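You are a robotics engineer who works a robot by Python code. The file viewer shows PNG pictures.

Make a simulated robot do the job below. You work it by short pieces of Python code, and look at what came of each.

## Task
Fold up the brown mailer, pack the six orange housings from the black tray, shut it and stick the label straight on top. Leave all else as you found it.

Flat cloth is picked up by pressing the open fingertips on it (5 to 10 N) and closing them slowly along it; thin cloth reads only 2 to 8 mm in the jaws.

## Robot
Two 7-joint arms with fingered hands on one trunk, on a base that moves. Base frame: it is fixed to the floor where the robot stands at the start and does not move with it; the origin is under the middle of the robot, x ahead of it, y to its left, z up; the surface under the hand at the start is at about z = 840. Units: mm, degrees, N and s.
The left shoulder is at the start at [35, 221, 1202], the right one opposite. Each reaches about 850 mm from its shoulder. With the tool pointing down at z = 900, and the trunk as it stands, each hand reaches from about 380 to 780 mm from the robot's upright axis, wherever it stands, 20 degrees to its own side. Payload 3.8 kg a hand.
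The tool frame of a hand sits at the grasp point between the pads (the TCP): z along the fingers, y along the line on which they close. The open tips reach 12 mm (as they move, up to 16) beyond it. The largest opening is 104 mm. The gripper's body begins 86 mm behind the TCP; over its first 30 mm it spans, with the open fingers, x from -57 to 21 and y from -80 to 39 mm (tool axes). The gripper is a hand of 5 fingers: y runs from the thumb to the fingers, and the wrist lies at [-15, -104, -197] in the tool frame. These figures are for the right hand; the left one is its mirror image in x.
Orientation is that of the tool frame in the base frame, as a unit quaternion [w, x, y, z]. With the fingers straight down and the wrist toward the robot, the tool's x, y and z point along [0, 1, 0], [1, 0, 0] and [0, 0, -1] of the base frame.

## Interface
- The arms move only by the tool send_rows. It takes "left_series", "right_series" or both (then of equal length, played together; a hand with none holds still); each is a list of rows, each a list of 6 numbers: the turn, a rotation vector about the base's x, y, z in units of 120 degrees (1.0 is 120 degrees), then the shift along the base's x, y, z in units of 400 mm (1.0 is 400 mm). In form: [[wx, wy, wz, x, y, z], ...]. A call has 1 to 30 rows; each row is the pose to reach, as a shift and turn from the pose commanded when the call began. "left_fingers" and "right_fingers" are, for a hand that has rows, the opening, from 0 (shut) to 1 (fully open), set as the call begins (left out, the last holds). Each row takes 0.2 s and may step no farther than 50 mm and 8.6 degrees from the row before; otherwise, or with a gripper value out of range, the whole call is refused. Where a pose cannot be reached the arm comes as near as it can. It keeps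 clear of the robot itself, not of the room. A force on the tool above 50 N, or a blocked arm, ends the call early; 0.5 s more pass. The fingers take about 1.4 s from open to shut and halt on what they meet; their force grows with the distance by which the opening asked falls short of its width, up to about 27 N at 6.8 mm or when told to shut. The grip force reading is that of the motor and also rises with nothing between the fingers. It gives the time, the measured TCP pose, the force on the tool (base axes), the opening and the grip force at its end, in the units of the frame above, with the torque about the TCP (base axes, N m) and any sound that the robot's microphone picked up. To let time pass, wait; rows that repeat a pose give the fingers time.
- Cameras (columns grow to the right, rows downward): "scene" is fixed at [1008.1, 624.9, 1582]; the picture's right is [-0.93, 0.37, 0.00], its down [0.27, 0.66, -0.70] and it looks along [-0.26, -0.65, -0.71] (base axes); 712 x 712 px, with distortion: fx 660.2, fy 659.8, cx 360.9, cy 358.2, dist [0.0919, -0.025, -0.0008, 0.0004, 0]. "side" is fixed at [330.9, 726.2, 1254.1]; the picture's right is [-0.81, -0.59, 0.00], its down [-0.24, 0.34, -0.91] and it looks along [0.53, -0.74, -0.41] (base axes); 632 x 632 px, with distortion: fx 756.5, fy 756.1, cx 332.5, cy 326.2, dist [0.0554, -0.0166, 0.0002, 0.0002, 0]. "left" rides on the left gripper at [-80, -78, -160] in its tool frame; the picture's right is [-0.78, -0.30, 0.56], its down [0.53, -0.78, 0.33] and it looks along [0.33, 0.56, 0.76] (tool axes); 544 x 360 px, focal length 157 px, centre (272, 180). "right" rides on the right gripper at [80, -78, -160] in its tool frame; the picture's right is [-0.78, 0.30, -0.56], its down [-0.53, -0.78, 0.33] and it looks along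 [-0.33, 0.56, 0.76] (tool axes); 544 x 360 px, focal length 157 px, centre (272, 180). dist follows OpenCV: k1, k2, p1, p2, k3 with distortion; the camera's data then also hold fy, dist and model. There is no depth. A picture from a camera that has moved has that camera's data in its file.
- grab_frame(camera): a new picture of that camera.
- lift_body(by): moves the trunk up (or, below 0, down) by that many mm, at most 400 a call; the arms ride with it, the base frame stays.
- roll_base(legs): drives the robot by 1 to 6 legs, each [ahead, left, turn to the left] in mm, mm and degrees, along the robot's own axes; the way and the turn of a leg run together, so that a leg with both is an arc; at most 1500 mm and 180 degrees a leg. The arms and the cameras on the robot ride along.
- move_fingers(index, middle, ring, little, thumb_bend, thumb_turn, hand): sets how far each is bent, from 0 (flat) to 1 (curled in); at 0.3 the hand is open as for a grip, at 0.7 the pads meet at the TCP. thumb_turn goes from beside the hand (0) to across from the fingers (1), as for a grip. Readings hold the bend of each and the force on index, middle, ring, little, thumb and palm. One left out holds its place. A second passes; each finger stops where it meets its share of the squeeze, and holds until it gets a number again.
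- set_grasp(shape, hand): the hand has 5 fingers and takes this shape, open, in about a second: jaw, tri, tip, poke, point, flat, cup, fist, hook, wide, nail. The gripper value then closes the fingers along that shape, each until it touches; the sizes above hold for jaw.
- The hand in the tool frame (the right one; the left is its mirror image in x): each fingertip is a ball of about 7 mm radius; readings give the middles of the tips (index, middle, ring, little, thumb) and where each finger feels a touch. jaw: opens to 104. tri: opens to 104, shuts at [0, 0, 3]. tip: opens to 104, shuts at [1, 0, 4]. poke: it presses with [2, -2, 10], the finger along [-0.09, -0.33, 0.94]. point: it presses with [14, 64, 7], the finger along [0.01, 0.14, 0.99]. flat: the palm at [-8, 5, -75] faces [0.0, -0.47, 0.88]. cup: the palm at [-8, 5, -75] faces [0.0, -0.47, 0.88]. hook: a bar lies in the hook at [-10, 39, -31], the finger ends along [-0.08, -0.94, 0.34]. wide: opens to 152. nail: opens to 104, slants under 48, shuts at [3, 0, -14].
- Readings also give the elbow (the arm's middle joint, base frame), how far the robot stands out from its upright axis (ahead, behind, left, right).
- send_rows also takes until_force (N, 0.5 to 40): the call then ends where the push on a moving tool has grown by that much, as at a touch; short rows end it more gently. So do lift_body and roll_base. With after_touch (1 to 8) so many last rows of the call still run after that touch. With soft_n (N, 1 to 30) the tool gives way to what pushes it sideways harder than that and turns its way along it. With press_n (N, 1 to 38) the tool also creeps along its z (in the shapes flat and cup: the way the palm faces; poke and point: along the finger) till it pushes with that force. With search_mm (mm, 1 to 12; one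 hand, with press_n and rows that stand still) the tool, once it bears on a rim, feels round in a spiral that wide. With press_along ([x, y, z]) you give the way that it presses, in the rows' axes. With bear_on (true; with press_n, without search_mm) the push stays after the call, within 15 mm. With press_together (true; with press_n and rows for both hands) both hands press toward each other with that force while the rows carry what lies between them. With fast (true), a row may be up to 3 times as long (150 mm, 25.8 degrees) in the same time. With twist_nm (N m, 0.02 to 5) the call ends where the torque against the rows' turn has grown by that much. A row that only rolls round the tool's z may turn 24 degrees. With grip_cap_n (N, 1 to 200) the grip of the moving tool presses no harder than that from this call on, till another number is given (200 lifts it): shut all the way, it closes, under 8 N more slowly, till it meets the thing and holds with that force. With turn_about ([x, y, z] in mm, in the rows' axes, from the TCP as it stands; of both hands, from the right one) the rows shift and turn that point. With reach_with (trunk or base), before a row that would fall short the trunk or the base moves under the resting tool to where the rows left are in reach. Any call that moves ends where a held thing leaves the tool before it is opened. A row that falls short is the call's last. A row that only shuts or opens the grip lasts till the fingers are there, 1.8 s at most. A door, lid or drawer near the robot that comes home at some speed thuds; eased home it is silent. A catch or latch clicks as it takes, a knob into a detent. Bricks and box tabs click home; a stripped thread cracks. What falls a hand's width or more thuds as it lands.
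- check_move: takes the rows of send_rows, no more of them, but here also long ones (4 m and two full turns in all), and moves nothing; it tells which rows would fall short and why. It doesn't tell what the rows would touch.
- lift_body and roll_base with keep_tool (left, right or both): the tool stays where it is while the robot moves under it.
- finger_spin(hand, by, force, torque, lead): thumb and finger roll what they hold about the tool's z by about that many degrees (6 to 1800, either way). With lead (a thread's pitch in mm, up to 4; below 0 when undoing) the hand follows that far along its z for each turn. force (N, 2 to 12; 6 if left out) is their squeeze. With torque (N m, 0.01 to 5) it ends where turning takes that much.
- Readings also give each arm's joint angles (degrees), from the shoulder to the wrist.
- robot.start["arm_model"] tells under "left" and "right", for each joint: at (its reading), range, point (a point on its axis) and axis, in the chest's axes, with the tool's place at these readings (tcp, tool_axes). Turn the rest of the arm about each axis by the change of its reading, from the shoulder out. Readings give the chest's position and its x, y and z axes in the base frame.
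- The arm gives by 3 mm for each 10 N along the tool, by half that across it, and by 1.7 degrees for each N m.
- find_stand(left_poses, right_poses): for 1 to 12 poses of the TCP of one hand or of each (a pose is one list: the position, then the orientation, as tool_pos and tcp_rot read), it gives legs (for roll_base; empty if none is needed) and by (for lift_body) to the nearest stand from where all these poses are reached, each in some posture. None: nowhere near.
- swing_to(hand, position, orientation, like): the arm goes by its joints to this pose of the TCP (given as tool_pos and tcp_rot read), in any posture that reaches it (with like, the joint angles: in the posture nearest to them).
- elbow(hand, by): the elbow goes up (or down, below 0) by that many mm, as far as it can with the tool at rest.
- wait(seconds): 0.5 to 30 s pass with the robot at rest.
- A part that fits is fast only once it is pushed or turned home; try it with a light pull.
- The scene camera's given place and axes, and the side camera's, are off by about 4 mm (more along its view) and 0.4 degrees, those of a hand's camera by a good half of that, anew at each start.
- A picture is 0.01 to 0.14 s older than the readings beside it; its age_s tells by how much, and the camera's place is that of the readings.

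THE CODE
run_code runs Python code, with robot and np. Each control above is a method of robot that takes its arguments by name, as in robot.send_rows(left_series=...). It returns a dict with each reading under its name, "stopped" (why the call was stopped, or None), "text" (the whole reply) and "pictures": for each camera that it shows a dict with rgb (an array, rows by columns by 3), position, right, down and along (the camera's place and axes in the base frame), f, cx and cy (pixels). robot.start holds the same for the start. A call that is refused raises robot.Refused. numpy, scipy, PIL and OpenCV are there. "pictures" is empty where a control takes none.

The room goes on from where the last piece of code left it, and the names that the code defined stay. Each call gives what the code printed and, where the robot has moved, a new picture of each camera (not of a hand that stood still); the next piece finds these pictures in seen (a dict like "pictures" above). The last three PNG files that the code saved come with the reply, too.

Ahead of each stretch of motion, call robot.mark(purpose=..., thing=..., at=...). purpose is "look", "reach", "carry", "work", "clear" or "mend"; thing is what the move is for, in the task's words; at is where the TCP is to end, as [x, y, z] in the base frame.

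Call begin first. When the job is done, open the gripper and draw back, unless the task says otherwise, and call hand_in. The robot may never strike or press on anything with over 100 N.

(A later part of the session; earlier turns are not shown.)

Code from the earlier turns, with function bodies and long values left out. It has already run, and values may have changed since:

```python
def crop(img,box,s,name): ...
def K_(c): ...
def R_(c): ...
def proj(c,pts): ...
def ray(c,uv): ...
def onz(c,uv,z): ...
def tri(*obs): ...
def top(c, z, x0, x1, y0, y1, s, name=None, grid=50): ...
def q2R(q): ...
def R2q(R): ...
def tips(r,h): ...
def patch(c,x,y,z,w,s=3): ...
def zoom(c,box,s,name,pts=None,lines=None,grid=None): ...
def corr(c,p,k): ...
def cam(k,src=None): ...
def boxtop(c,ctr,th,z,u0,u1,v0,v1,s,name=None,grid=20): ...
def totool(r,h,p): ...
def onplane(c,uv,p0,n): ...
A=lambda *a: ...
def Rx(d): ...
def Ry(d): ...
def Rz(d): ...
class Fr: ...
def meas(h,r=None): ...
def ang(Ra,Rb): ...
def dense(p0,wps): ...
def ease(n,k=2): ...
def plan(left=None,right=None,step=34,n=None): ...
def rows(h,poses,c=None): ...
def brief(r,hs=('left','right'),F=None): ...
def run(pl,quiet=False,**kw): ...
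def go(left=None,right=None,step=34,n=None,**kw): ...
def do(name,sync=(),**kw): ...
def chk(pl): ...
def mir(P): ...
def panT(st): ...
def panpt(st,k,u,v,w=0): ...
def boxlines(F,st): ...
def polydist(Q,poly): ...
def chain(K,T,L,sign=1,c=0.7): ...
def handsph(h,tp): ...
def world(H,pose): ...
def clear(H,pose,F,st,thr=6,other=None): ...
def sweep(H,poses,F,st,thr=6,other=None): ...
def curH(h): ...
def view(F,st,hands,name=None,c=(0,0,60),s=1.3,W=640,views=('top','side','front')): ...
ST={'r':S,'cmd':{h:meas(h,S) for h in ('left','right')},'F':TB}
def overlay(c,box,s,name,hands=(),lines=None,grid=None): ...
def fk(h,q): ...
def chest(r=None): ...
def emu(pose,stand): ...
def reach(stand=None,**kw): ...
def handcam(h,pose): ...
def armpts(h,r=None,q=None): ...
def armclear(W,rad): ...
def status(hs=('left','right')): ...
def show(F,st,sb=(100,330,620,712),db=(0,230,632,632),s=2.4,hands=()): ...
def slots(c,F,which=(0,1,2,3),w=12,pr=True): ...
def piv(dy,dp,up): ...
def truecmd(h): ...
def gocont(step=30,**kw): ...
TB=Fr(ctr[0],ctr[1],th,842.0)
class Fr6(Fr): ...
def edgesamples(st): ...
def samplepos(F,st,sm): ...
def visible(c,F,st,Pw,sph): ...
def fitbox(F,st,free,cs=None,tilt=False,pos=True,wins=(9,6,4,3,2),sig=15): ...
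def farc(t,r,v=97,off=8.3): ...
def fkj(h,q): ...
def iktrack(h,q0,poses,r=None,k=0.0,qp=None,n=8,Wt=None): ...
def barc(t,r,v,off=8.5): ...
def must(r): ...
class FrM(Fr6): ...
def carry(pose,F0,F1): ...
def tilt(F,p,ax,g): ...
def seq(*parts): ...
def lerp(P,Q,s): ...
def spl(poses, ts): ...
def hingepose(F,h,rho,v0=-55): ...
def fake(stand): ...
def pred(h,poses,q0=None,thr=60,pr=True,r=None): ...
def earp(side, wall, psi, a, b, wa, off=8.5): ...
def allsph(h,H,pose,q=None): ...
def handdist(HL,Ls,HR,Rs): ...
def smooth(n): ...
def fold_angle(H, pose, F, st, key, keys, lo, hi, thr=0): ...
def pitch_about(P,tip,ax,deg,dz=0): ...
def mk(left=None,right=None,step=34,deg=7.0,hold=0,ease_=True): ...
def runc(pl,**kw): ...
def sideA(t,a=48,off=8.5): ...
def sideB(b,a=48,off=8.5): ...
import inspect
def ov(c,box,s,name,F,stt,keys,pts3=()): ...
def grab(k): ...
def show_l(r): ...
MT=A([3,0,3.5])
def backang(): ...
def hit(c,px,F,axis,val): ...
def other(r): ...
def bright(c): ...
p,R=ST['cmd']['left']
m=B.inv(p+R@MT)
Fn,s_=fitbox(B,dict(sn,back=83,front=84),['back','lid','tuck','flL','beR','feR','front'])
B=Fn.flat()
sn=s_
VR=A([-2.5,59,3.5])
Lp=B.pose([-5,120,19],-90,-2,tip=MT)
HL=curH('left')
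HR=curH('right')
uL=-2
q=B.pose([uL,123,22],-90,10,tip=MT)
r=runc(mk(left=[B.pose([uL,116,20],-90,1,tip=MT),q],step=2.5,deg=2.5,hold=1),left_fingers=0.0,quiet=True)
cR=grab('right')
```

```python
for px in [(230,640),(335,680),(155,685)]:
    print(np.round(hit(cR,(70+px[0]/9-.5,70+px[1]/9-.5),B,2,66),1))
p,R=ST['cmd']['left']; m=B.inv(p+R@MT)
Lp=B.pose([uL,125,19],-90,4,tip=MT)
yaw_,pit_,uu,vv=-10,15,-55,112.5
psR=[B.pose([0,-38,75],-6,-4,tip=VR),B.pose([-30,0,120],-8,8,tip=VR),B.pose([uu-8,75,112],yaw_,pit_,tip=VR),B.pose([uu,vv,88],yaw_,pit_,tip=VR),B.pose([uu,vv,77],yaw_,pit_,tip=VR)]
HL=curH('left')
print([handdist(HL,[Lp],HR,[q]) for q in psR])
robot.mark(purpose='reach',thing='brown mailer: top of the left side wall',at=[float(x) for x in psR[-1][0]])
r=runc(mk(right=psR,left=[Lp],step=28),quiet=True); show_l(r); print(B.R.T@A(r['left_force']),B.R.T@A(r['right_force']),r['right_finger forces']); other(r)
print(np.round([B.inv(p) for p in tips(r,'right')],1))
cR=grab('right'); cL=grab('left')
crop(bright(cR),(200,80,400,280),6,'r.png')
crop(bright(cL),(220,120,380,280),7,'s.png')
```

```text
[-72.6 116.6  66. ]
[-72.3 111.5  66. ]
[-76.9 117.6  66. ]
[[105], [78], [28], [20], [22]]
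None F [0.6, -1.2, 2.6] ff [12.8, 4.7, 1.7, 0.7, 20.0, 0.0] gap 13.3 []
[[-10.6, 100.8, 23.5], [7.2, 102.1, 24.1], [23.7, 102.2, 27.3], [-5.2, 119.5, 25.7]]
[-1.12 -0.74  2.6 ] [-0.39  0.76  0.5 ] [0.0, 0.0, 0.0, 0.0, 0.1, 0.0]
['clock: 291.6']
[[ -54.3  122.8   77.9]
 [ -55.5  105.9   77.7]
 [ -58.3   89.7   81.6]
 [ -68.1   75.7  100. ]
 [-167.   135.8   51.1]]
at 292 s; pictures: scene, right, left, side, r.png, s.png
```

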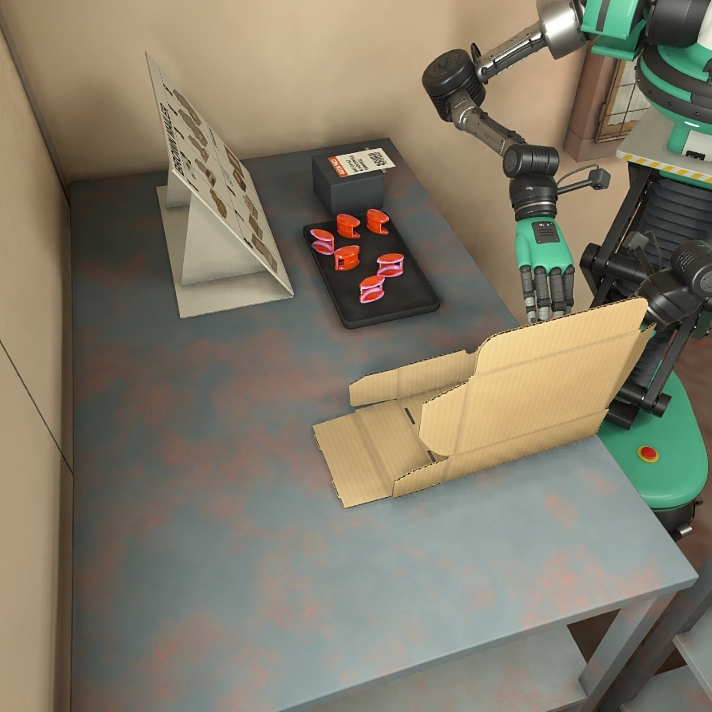

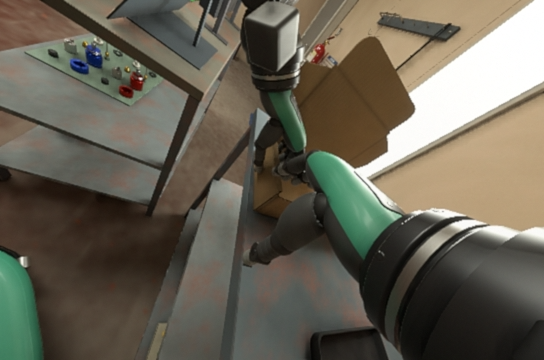

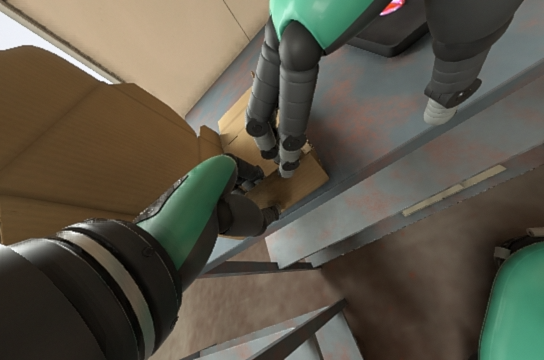

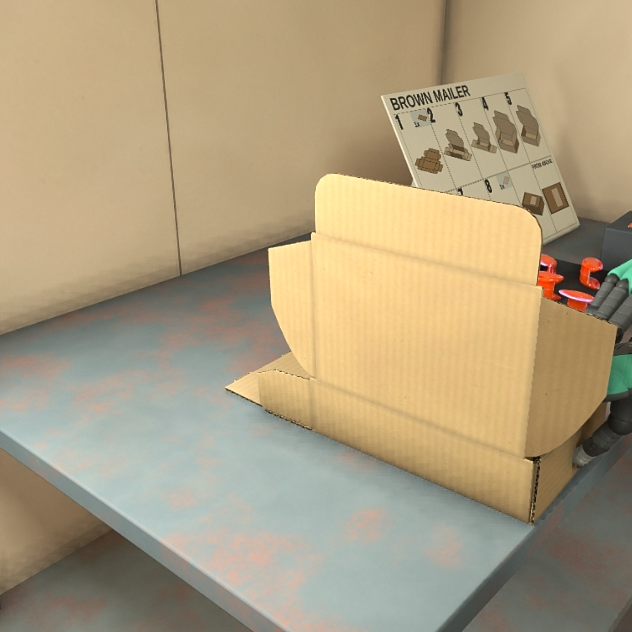

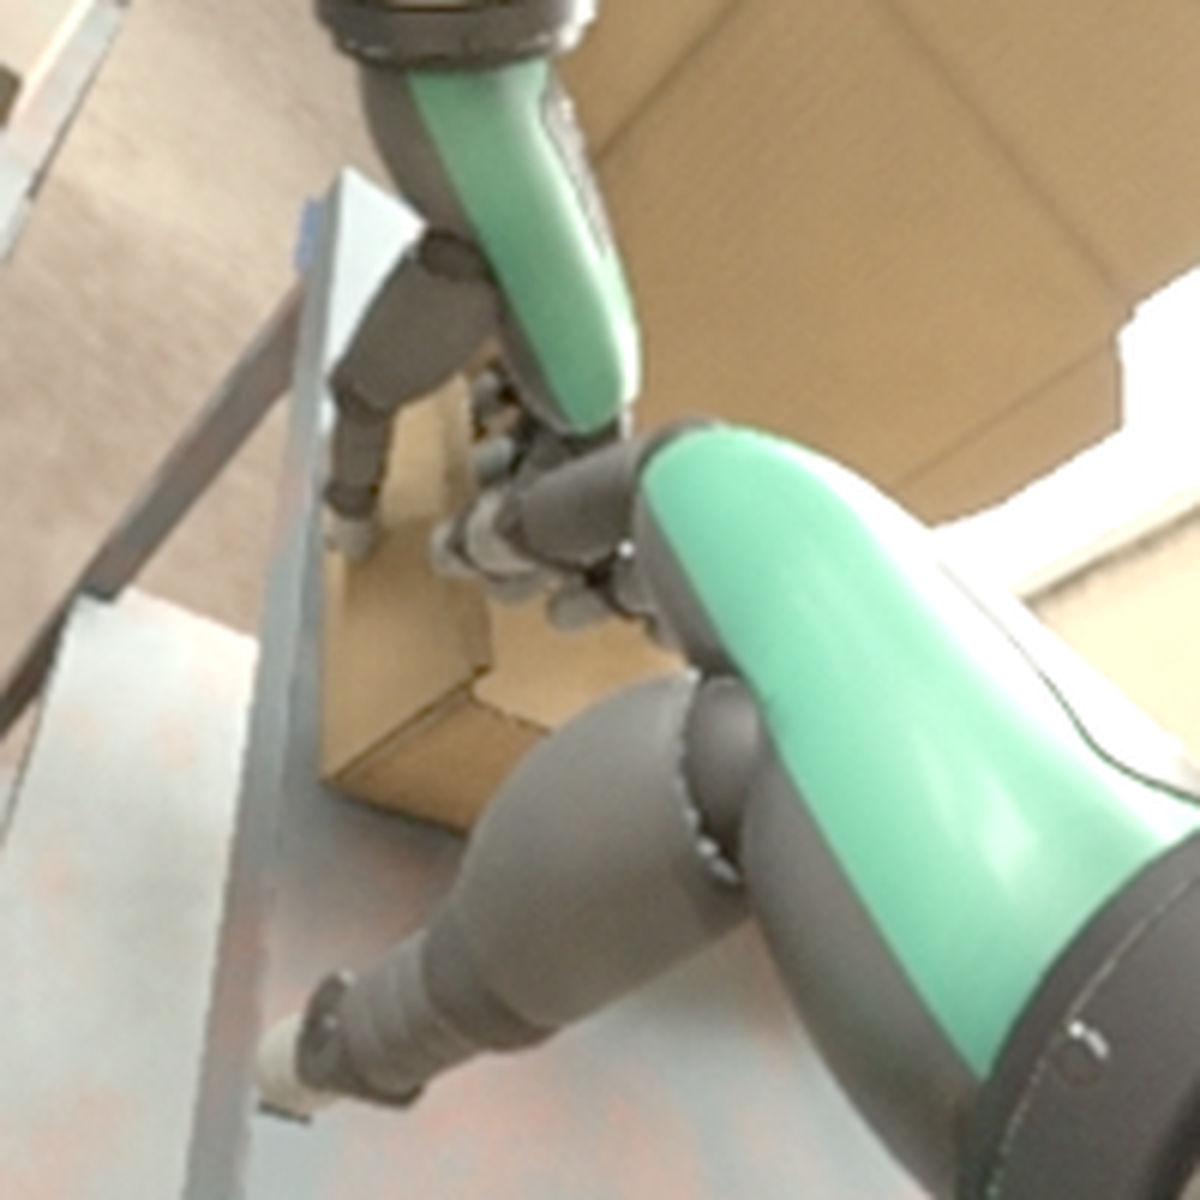

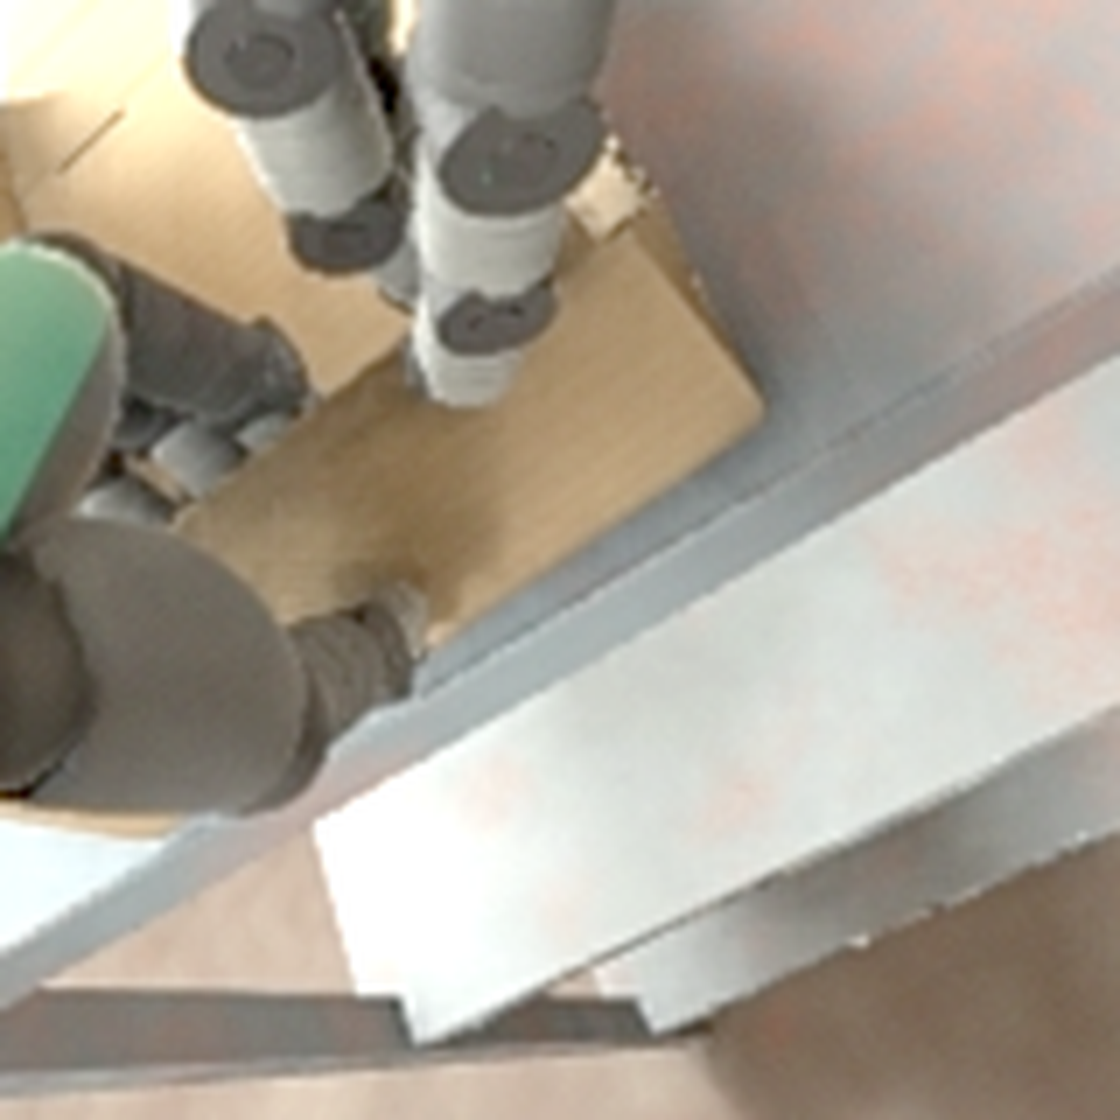

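```python
Fn,s_=fitbox(Fr(608,137,89,842),dict(sn),['back','lid','tuck','flL','beR','feR','front'])
print(B.inv(Fn.o),Fn.th-B.th)
B=Fn.flat(); sn=s_
print(np.round([B.inv(p) for p in tips(ST['r'],'left')],1))
print(np.round([B.inv(p) for p in tips(ST['r'],'right')],1))
p,R=meas('left'); print([np.round(B.inv(p+R@A(t)),1) for t in ST['r']['left_touch'] if t is not None])
s9=dict(sn,brL=85,inL=95,outL=90,feL=90,beL=90)
ov(dict(cL,rgb=bright(cL)),(220,120,380,280),7,'s.png',B,s9,['front','outL','brL'])
ov(dict(cR,rgb=bright(cR)),(230,120,330,230),10,'r.png',B,s9,['front','outL','brL'])
```

```text
Fr6([607.7, 133.8, 842.0, 87.9, 0.0, 0.0]) {'back': 83.4, 'lid': 4.9, 'tuck': 0.0, 'flL': 25.5, 'beR': -2.2, 'feR': -5.9, 'front': 85.6} med 0.08 n 406
[11.11 -2.96  0.  ] 4.665382665337987
[[-13.2 105.2  23.5]
 [  4.6 105.   24.1]
 [ 21.1 103.8  27.3]
 [ 37.2 104.4  39.1]
 [ -6.3 123.4  25.7]]
[[ -54.9  130.7   77.9]
 [ -57.5  113.9   77.7]
 [ -61.7   97.9   81.6]
 [ -72.6   84.9  100. ]
 [-166.2  152.8   51.1]]
[array([-12.5, 109.1,  23.5]), array([  5. , 110.2,  24.7]), array([ 20., 110.,  27.]), array([ 35.6, 109.3,  39.2]), array([ -6. , 119.1,  25.1])]
at 294 s; pictures: s.png, r.png
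```

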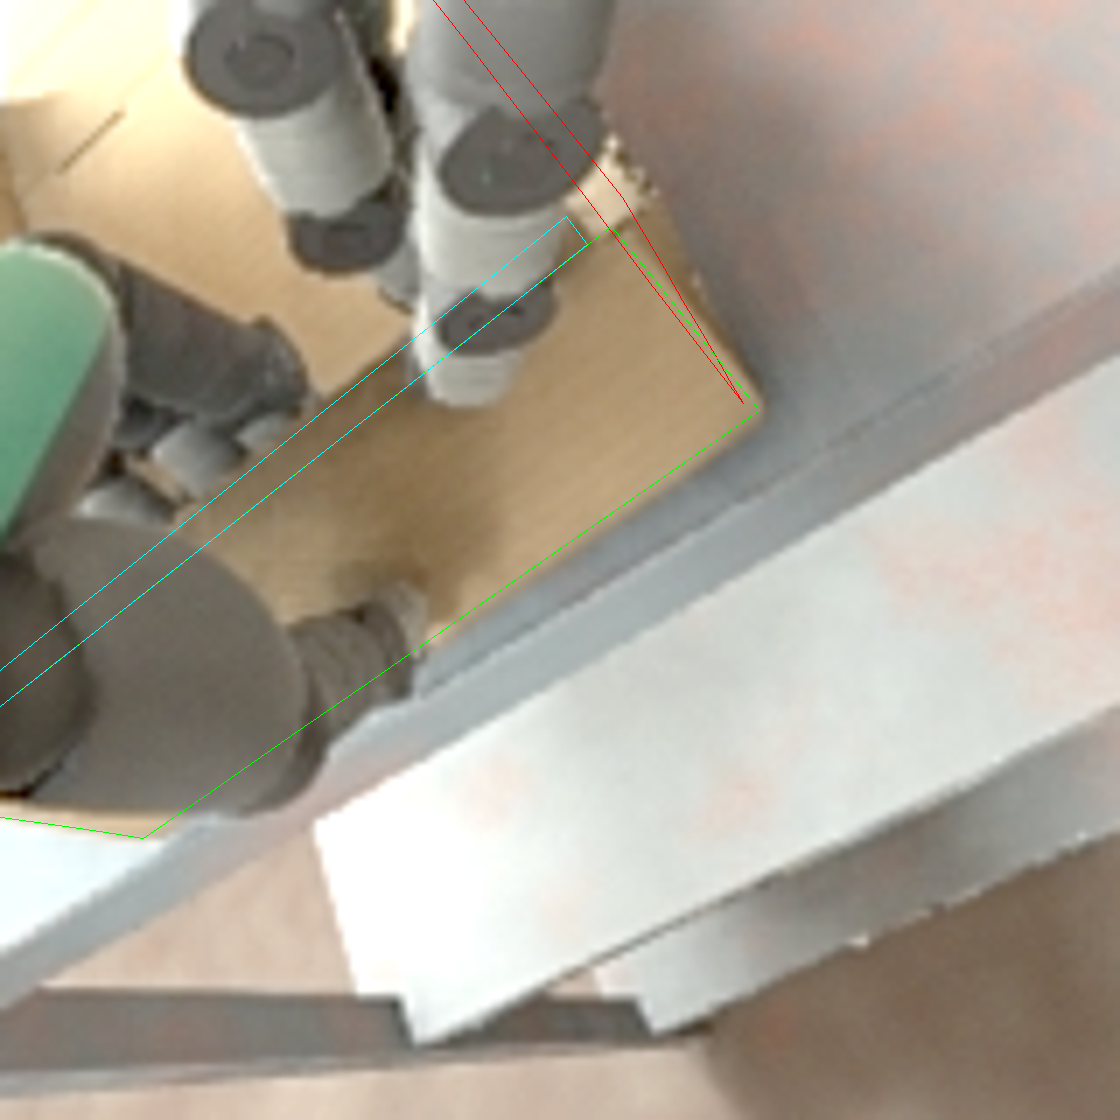

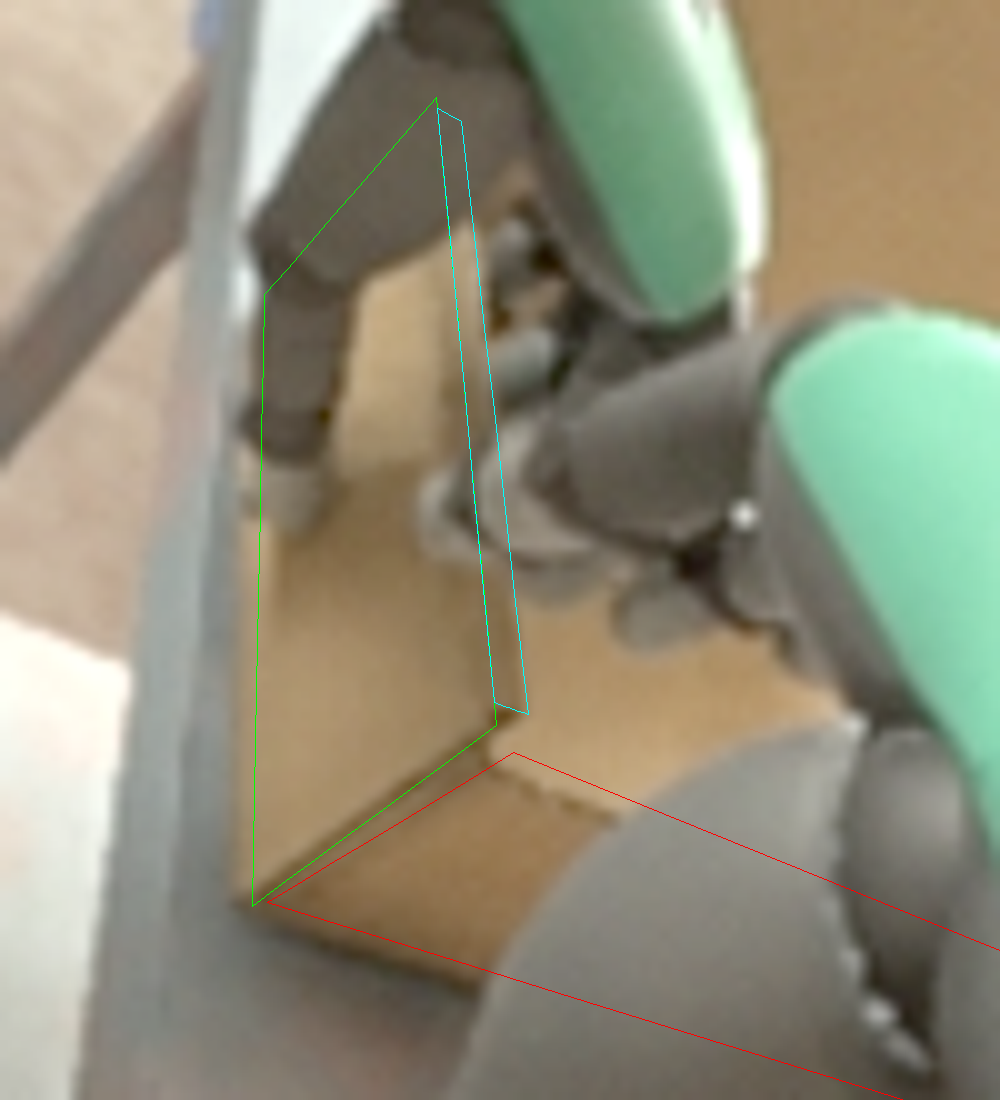

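```python
p,R=ST['cmd']['left']; m=B.inv(p+R@MT); print(m)
pr,Rr=ST['cmd']['right']
q=(pr+B.R@A([3,0,-31]),Rr)
Lq=(p+A([0,0,-6]),R)
robot.mark(purpose='work',thing='brown mailer: press the left tabs home',at=[float(x) for x in q[0]])
r=run(mk(right=[q],left=[Lq],step=4,hold=2),until_force=36,quiet=True); show_l(r); print(B.R.T@A(r['left_force']),B.R.T@A(r['right_force']),r['right_finger forces']); other(r)
print(np.round([B.inv(p) for p in tips(r,'right')],1))
cR=grab('right'); cL=grab('left')
crop(bright(cR),(230,120,330,230),10,'r.png')
crop(bright(cL),(220,120,380,280),7,'s.png')
```

```text
[ -2.66 128.6   19.  ]
None F [1.2, 1.8, 8.7] ff [13.5, 5.3, 3.3, 1.2, 22.2, 0.0] gap 13.1 []
[[-14.5, 105.6, 21.0], [2.6, 104.7, 22.0], [18.6, 106.0, 25.2], [-7.0, 123.3, 24.0]]
[ 1.84 -1.13  8.7 ] [-3.98 -0.65 24.3 ] [0.1, 24.5, 0.0, 0.0, 0.0, 0.0]
['clock: 296.8']
[[ -51.4  129.6   67.9]
 [ -49.   111.    71.6]
 [ -58.3   97.    72.1]
 [ -70.5   84.5   90.2]
 [-160.5  150.4   32.7]]
at 297 s; pictures: scene, right, side, r.png, s.png
```

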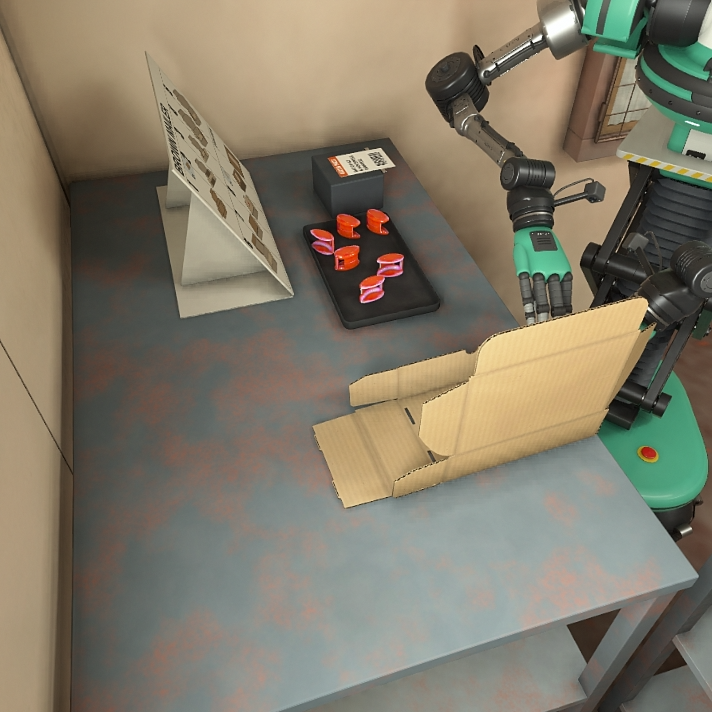

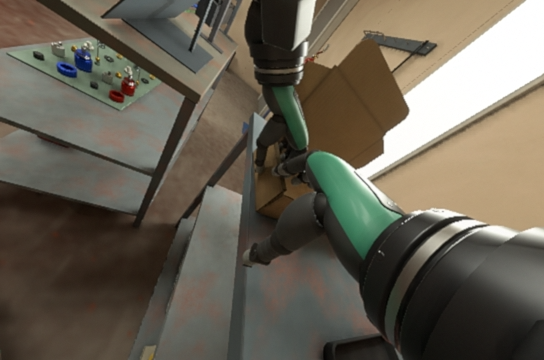

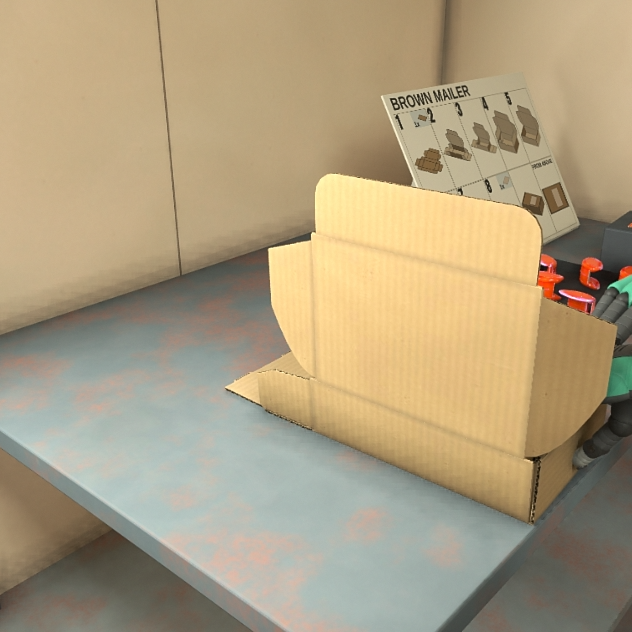

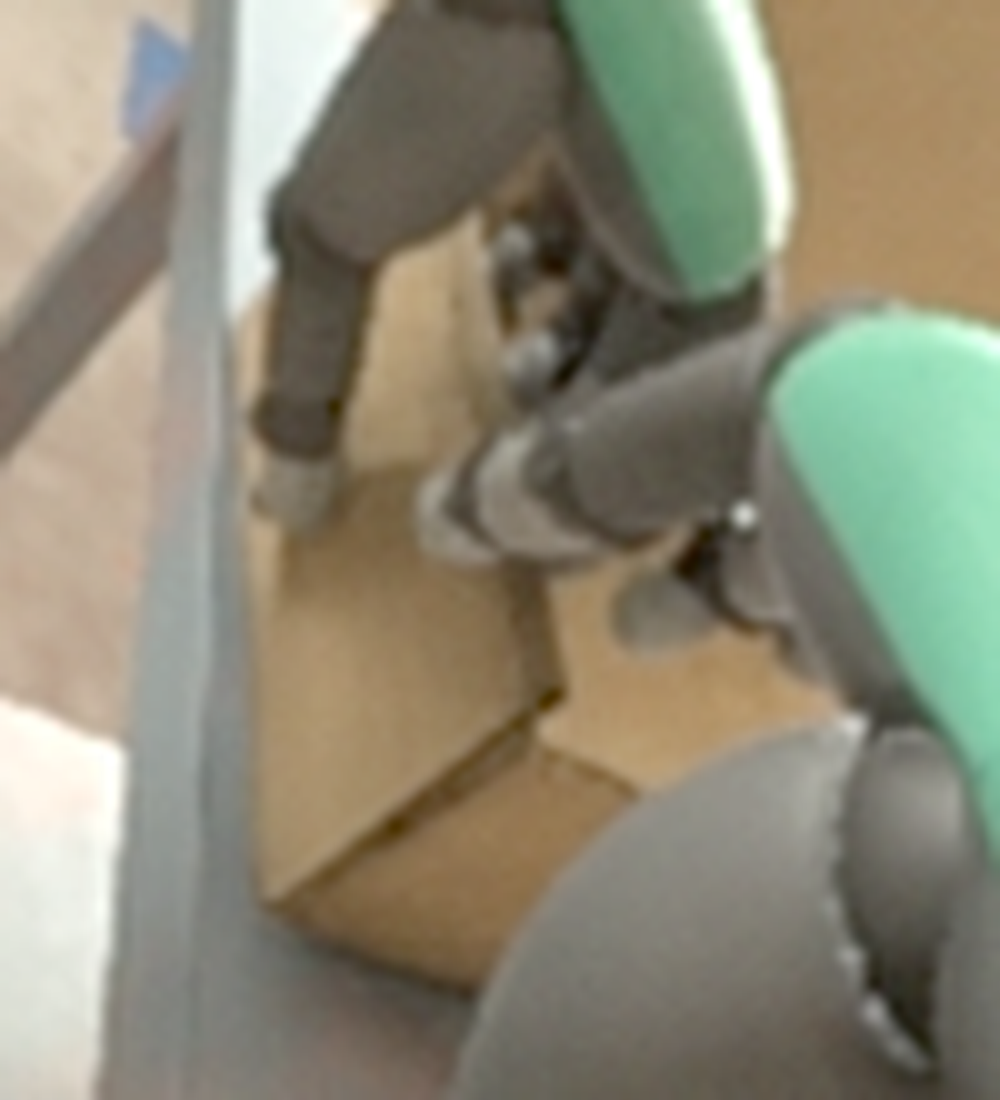

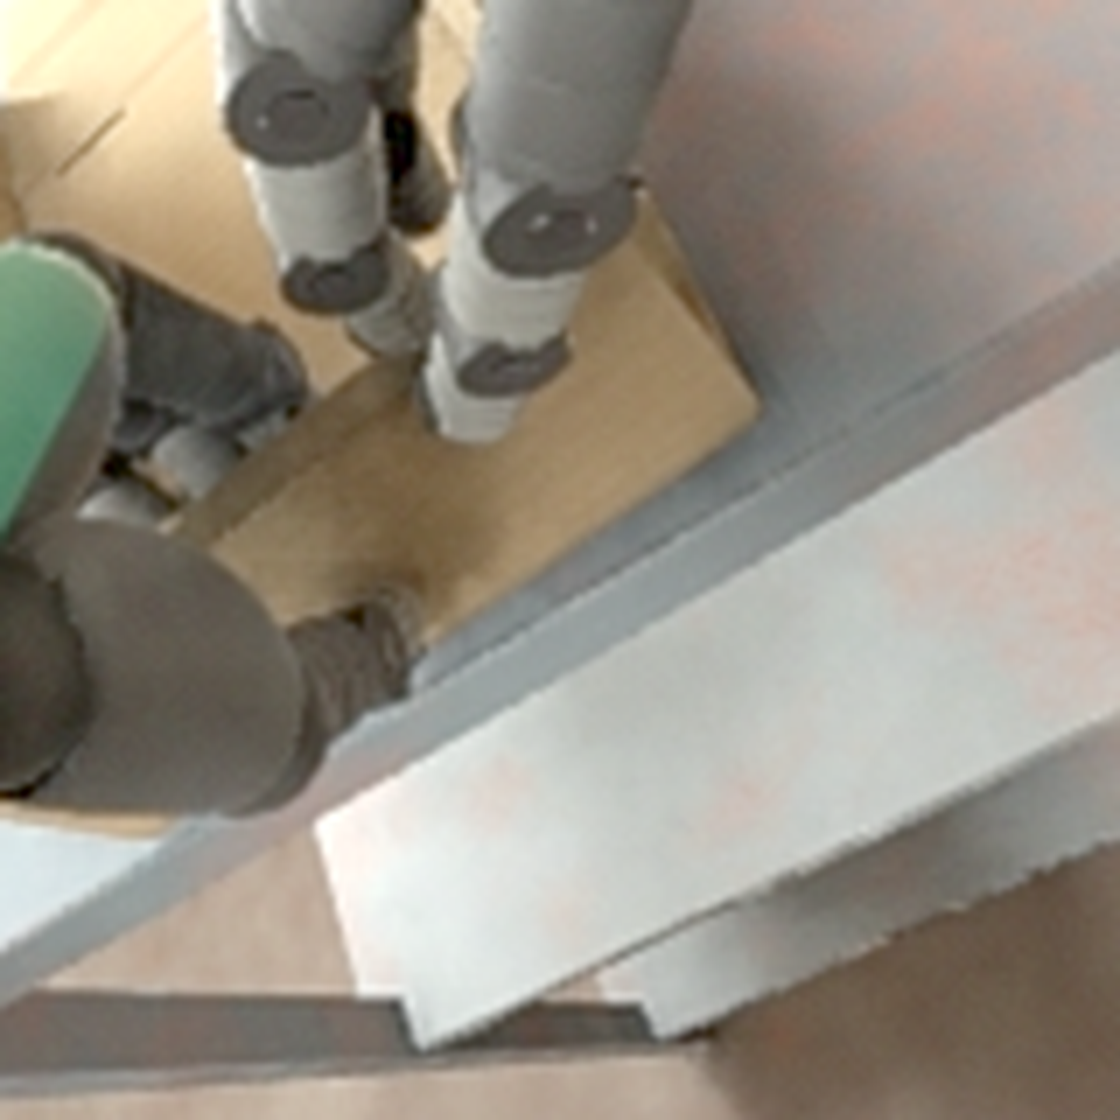

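```python
pr,Rr=ST['cmd']['right']
q=(pr+B.R@A([-3,2.5,-15]),Rr)
r=run(mk(right=[q],step=3,hold=2),until_force=16,quiet=True); show_l(r); print(B.R.T@A(r['left_force']),B.R.T@A(r['right_force']),r['right_finger forces']); other(r)
print(np.round([B.inv(p) for p in tips(r,'right')],1))
cR=grab('right'); cL=grab('left')
crop(bright(cR),(230,120,330,230),10,'r.png')
crop(bright(cL),(220,120,380,280),7,'s.png')
```

```text
None F [0.9, 1.0, 6.5] ff [12.9, 5.1, 3.3, 0.8, 20.8, 0.0] gap 13.6 [('heard', 'click, click')]
[[-13.5, 107.1, 21.7], [3.1, 106.0, 22.4], [19.6, 107.5, 25.9], [-5.6, 126.6, 24.6]]
[ 1.03 -0.86  6.5 ] [-1.32 -2.25 35.3 ] [0.0, 35.8, 0.1, 0.1, 0.0, 0.0]
['clock: 301.1', 'heard: click, click']
[[ -52.5  131.8   63.9]
 [ -49.6  114.    69.6]
 [ -59.7   99.3   68.3]
 [ -72.5   87.    86.1]
 [-160.4  152.5   24.8]]
at 301 s; pictures: scene, right, side, r.png, s.png
```

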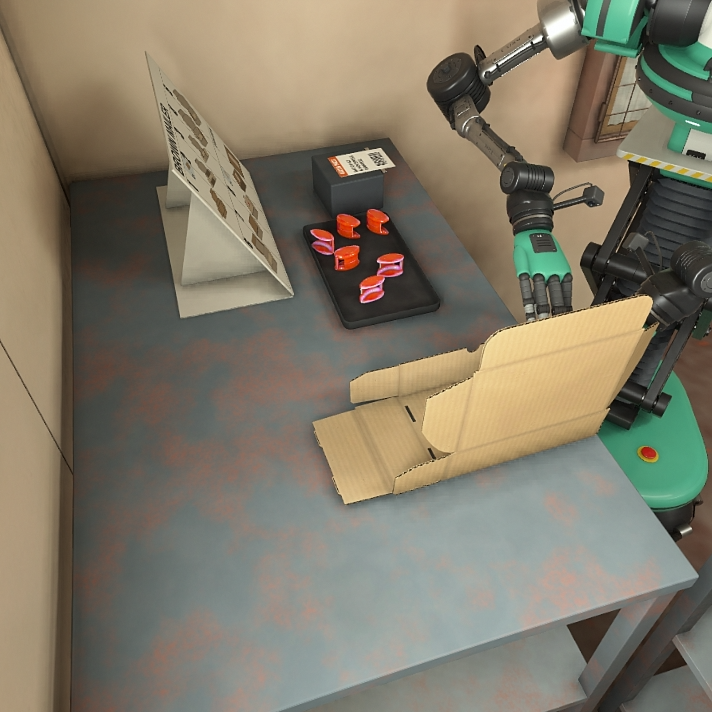

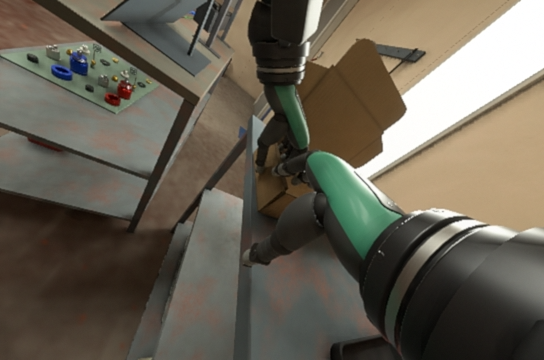

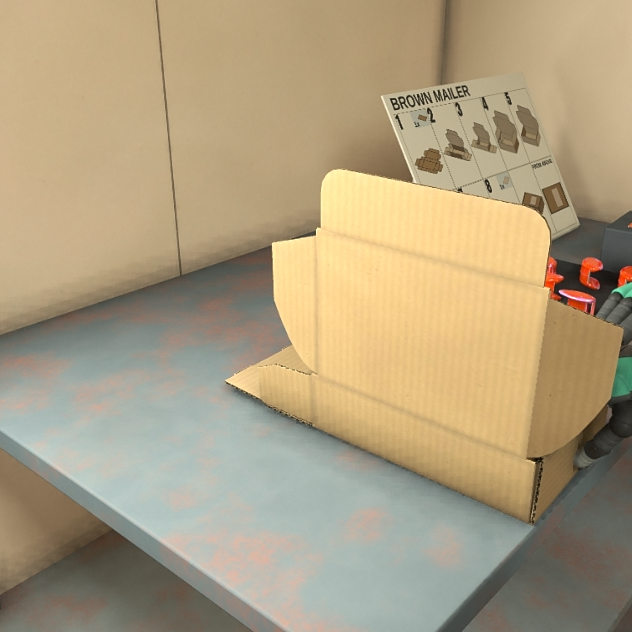

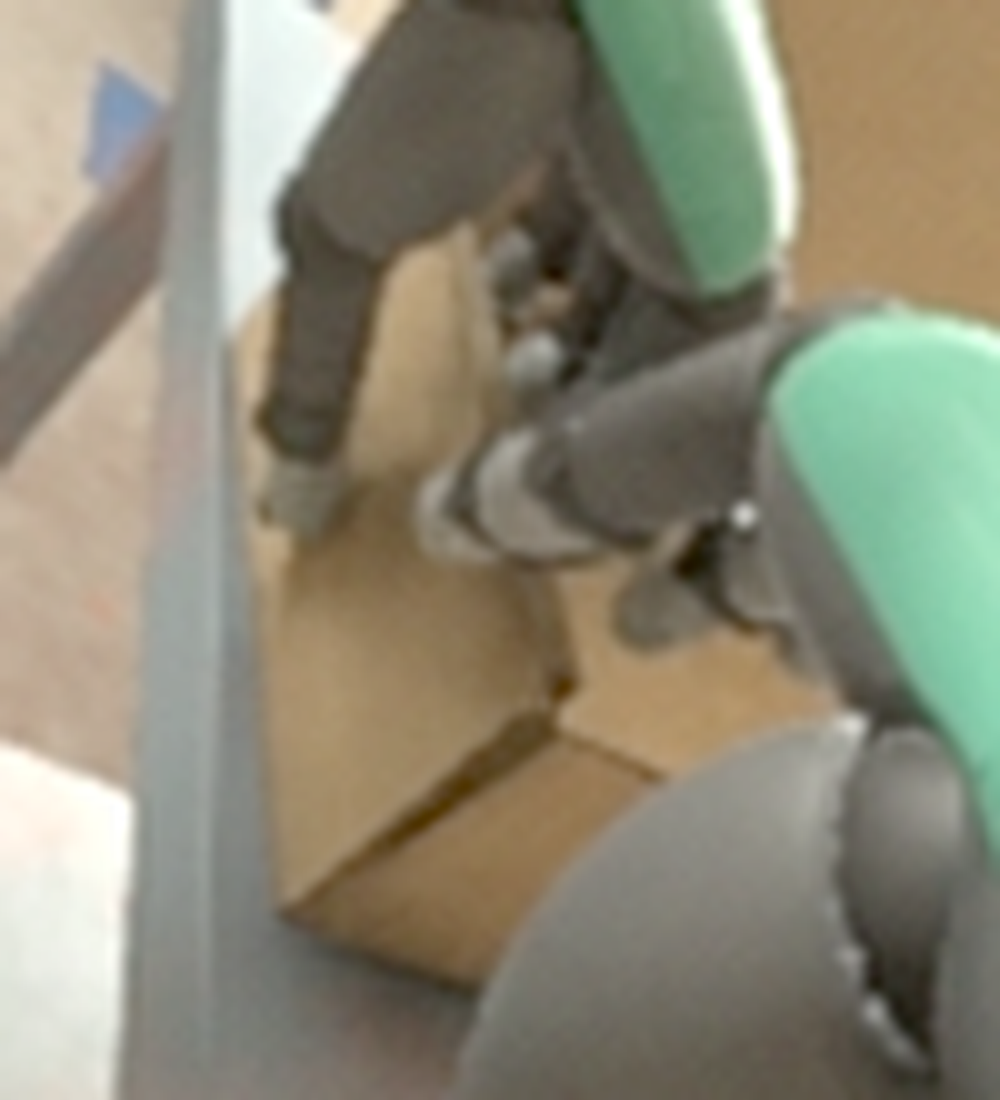

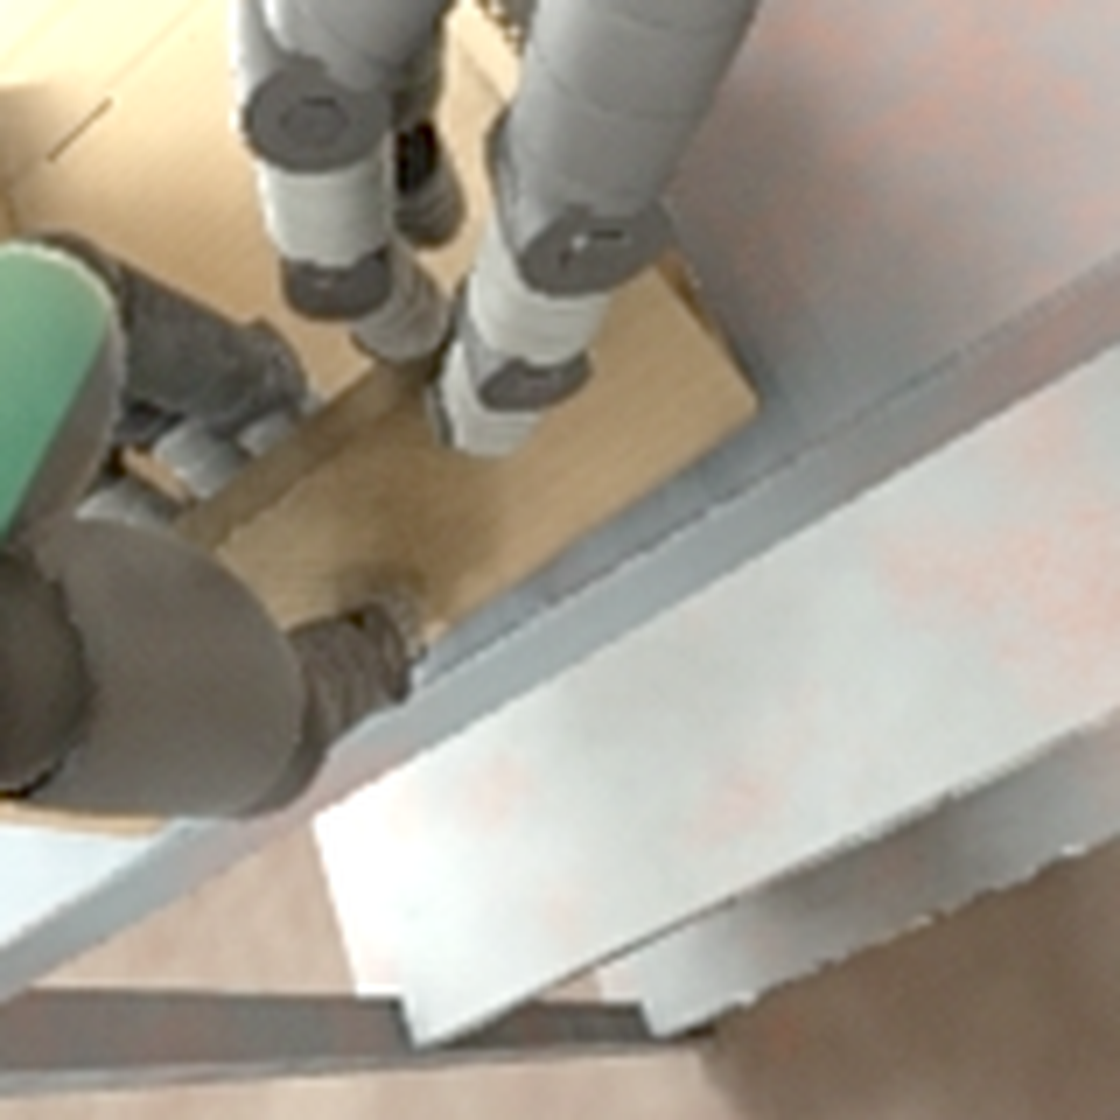

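```python
def TF(uc,vc,rot):
    o=TB.p([uc,vc,0]); return Fr(o[0],o[1],TB.th+rot,842)
print(np.round(TB.inv(B.o),1),B.th-TB.th)
pl,Rl=meas('left'); Lg=(pl+A([0,0,2]),Rl)
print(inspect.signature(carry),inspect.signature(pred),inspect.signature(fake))
rot0=B.th-TB.th; c0=TB.inv(B.o)
for rot,uc,vc in [(55,-170,0),(40,-180,10),(25,-200,10),(5,-215,10),(-17,-212,25)]:
    ps=[carry(Lg,B,TF(c0[0]+(uc-c0[0])*t,c0[1]+(vc-c0[1])*t,rot0+(rot-rot0)*t)) for t in np.linspace(0.1,1,10)]
    print(rot); pred('left',ps)
```

```text
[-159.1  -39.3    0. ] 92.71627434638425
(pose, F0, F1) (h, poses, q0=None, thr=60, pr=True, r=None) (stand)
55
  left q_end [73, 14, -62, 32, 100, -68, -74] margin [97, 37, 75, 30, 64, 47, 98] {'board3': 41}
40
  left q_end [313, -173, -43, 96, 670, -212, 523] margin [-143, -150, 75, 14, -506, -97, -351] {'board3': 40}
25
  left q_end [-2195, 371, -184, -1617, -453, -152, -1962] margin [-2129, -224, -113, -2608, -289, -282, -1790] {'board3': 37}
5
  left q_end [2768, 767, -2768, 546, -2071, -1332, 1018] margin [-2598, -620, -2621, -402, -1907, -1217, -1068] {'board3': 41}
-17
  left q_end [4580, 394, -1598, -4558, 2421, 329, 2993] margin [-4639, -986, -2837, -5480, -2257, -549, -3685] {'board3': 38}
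at 301 s; pictures: none, as the robot has not moved
```

```python
def boxpath(rots,pts):
    return [TF(np.interp(-r,[-p[2] for p in pts],[p[0] for p in pts]),np.interp(-r,[-p[2] for p in pts],[p[1] for p in pts]),r) for r in rots]
pr,Rr=meas('right')
for vg,pit_,end in [(-40,0,(-205,-10,-20)),(-60,0,(-205,-10,-20)),(-60,10,(-205,-10,-20)),(-60,0,(-200,-40,-25))]:
    g=B.pose([-78,vg,36],0,pit_)
    pts=[(c0[0],c0[1],rot0),(-180,-10,50),(-205,5,0),end]
    Fs=boxpath(np.linspace(rot0,end[2],12)[1:],pts)
    ps=[(pr+A([0,0,50]),Rr),B.pose([-78,vg,110],0,pit_),g]+[carry(g,B,F) for F in Fs]
    print(vg,pit_,end); pred('right',ps); print(str(reach(right=ps))[:300])
```

```text
-40 0 (-205, -10, -20)
  right q_end [66, -13, -62, 47, 11, -104, 104] margin [97, 10, 81, 23, 82, 11, 68] {}
right hand would fall short: row 11, 12, 13, 14 (row 11: the arm would meet the other arm; short by 8.0 mm and 4.0 degrees; the last pose is in reach with the trunk moved by -150.0 mm; with reach_with the robot looks for a place from which the rows are in reach)
right fingertips at the last pose, as now bent (base frame): [[531.0, 145.0, 875.0], [532.0, 126.0, 877.0], [520.0, 114.0, 878.0], [510.0, 100.0, 897.0], [423.0, 188.0, 877.0]]
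None
-60 0 (-205, -10, -20)
  right q_end [63, -8, -63, 57, 12, -108, 106] margin [94, 15, 81, 23, 81, 7, 66] {}
right hand would fall short: row 12, 13, 14 (row 12: the arm would meet the other arm; short by 19.0 mm and 9.0 degrees; the last pose is in reach with the trunk moved by -150.0 mm; with reach_with the robot looks for a place from which the rows are in reach)
right fingertips at the last pose, as now bent (base frame): [[522.0, 127.0, 875.0], [524.0, 108.0, 877.0], [511.0, 96.0, 878.0], [502.0, 82.0, 897.0], [414.0, 170.0, 877.0]]
None
-60 10 (-205, -10, -20)
  right q_end [58, -14, -58, 54, -9, -110, 101] margin [100, 9, 86, 23, 73, 5, 71] {}
right hand would fall short: row 12, 13, 14 (row 12: the arm would meet the other arm; short by 23.0 mm and 10.0 degrees; the last pose is in reach with the trunk moved by -150.0 mm; with reach_with the robot looks for a place from which the rows are in reach)
right fingertips at the last pose, as now bent (base frame): [[522.0, 127.0, 885.0], [523.0, 108.0, 888.0], [511.0, 96.0, 888.0], [498.0, 84.0, 906.0], [415.0, 169.0, 867.0]]
None
-60 0 (-200, -40, -25)
  right q_end [61, -5, -62, 62, 11, -113, 109] margin [94, 18, 81, 23, 81, 2, 63] {}
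right hand would fall short: row 11, 12, 13, 14 (row 11: the arm would meet the other arm; short by 5.0 mm and 2.0 degrees; the last pose is in reach with the trunk moved by -150.0 mm; with reach_with the robot looks for a place from which the rows are in reach)
right fingertips at the last pose, as now bent (base frame): [[522.0, 100.0, 875.0], [521.0, 81.0, 877.0], [508.0, 70.0, 878.0], [497.0, 58.0, 897.0], [418.0, 152.0, 877.0]]
None
at 304 s; pictures: scene, side
```

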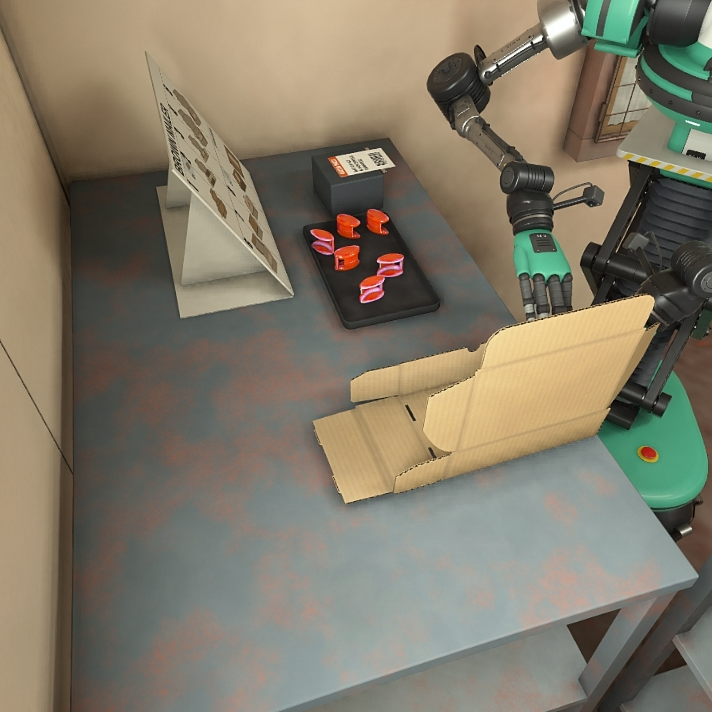

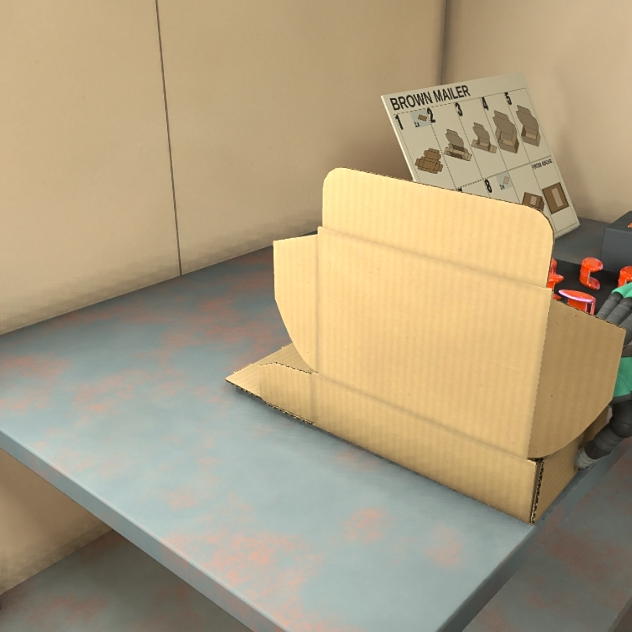

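```python
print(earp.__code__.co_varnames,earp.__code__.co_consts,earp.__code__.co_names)
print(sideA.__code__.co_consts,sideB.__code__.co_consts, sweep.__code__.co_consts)
F1=TF(-195,-22,60)
p1=[carry(Lg,B,TF(c0[0]+(-195-c0[0])*t,c0[1]+(-22-c0[1])*t,rot0+(60-rot0)*t)) for t in np.linspace(0.2,1,5)]
q1=pred('left',p1)
g=F1.pose([-78,52,36],0,0)
mid=[(p1[-1][0]+A([0,0,75]),p1[-1][1]),F1.pose([-50,85,110],-45,0),F1.pose([-78,52,95],0,0),g]
q2=pred('left',mid,q0=q1)
pts=[(-195,-22,60),(-200,8,20),(-208,25,-24)]
Fs=boxpath(np.linspace(60,-24,9)[1:],pts)
p3=[carry(g,F1,F) for F in Fs]
q3=pred('left',p3,q0=q2)
F2=TF(-208,25,-17)
FT1L=A([3,59,3.5])
q4=pred('left',[F2.pose([8,45,0],0,-10,tip=FT1L)],q0=q3)
q5=pred('left',[F2.pose([0,40,80],0,-5,tip=FT1L),F2.pose([-30,0,120],8,8,tip=FT1L),F2.pose([-52,-113,75],10,15,tip=FT1L)],q0=q4)
for F in Fs:
    print(np.round([TB.inv(F.p(p))[:2] for p in ([71,-252,0],[-71,-252,0])],0).tolist())
```

```text
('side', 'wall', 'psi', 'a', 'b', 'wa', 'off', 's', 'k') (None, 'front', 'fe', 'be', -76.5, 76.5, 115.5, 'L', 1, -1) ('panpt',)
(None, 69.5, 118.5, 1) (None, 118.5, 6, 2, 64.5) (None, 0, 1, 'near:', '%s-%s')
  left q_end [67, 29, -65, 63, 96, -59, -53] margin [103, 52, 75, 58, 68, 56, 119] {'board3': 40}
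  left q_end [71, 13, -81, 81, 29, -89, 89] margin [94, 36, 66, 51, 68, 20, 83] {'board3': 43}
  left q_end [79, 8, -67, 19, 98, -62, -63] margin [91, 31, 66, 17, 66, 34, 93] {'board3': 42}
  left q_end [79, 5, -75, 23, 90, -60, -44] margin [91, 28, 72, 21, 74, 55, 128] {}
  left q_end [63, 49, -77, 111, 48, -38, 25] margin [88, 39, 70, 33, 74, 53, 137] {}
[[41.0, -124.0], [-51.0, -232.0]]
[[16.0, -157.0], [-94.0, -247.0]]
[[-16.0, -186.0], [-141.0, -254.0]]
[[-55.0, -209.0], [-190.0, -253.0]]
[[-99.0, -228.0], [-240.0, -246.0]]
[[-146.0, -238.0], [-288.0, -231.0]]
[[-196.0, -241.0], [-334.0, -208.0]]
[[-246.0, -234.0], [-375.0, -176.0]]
at 304 s; pictures: none, as the robot has not moved
```

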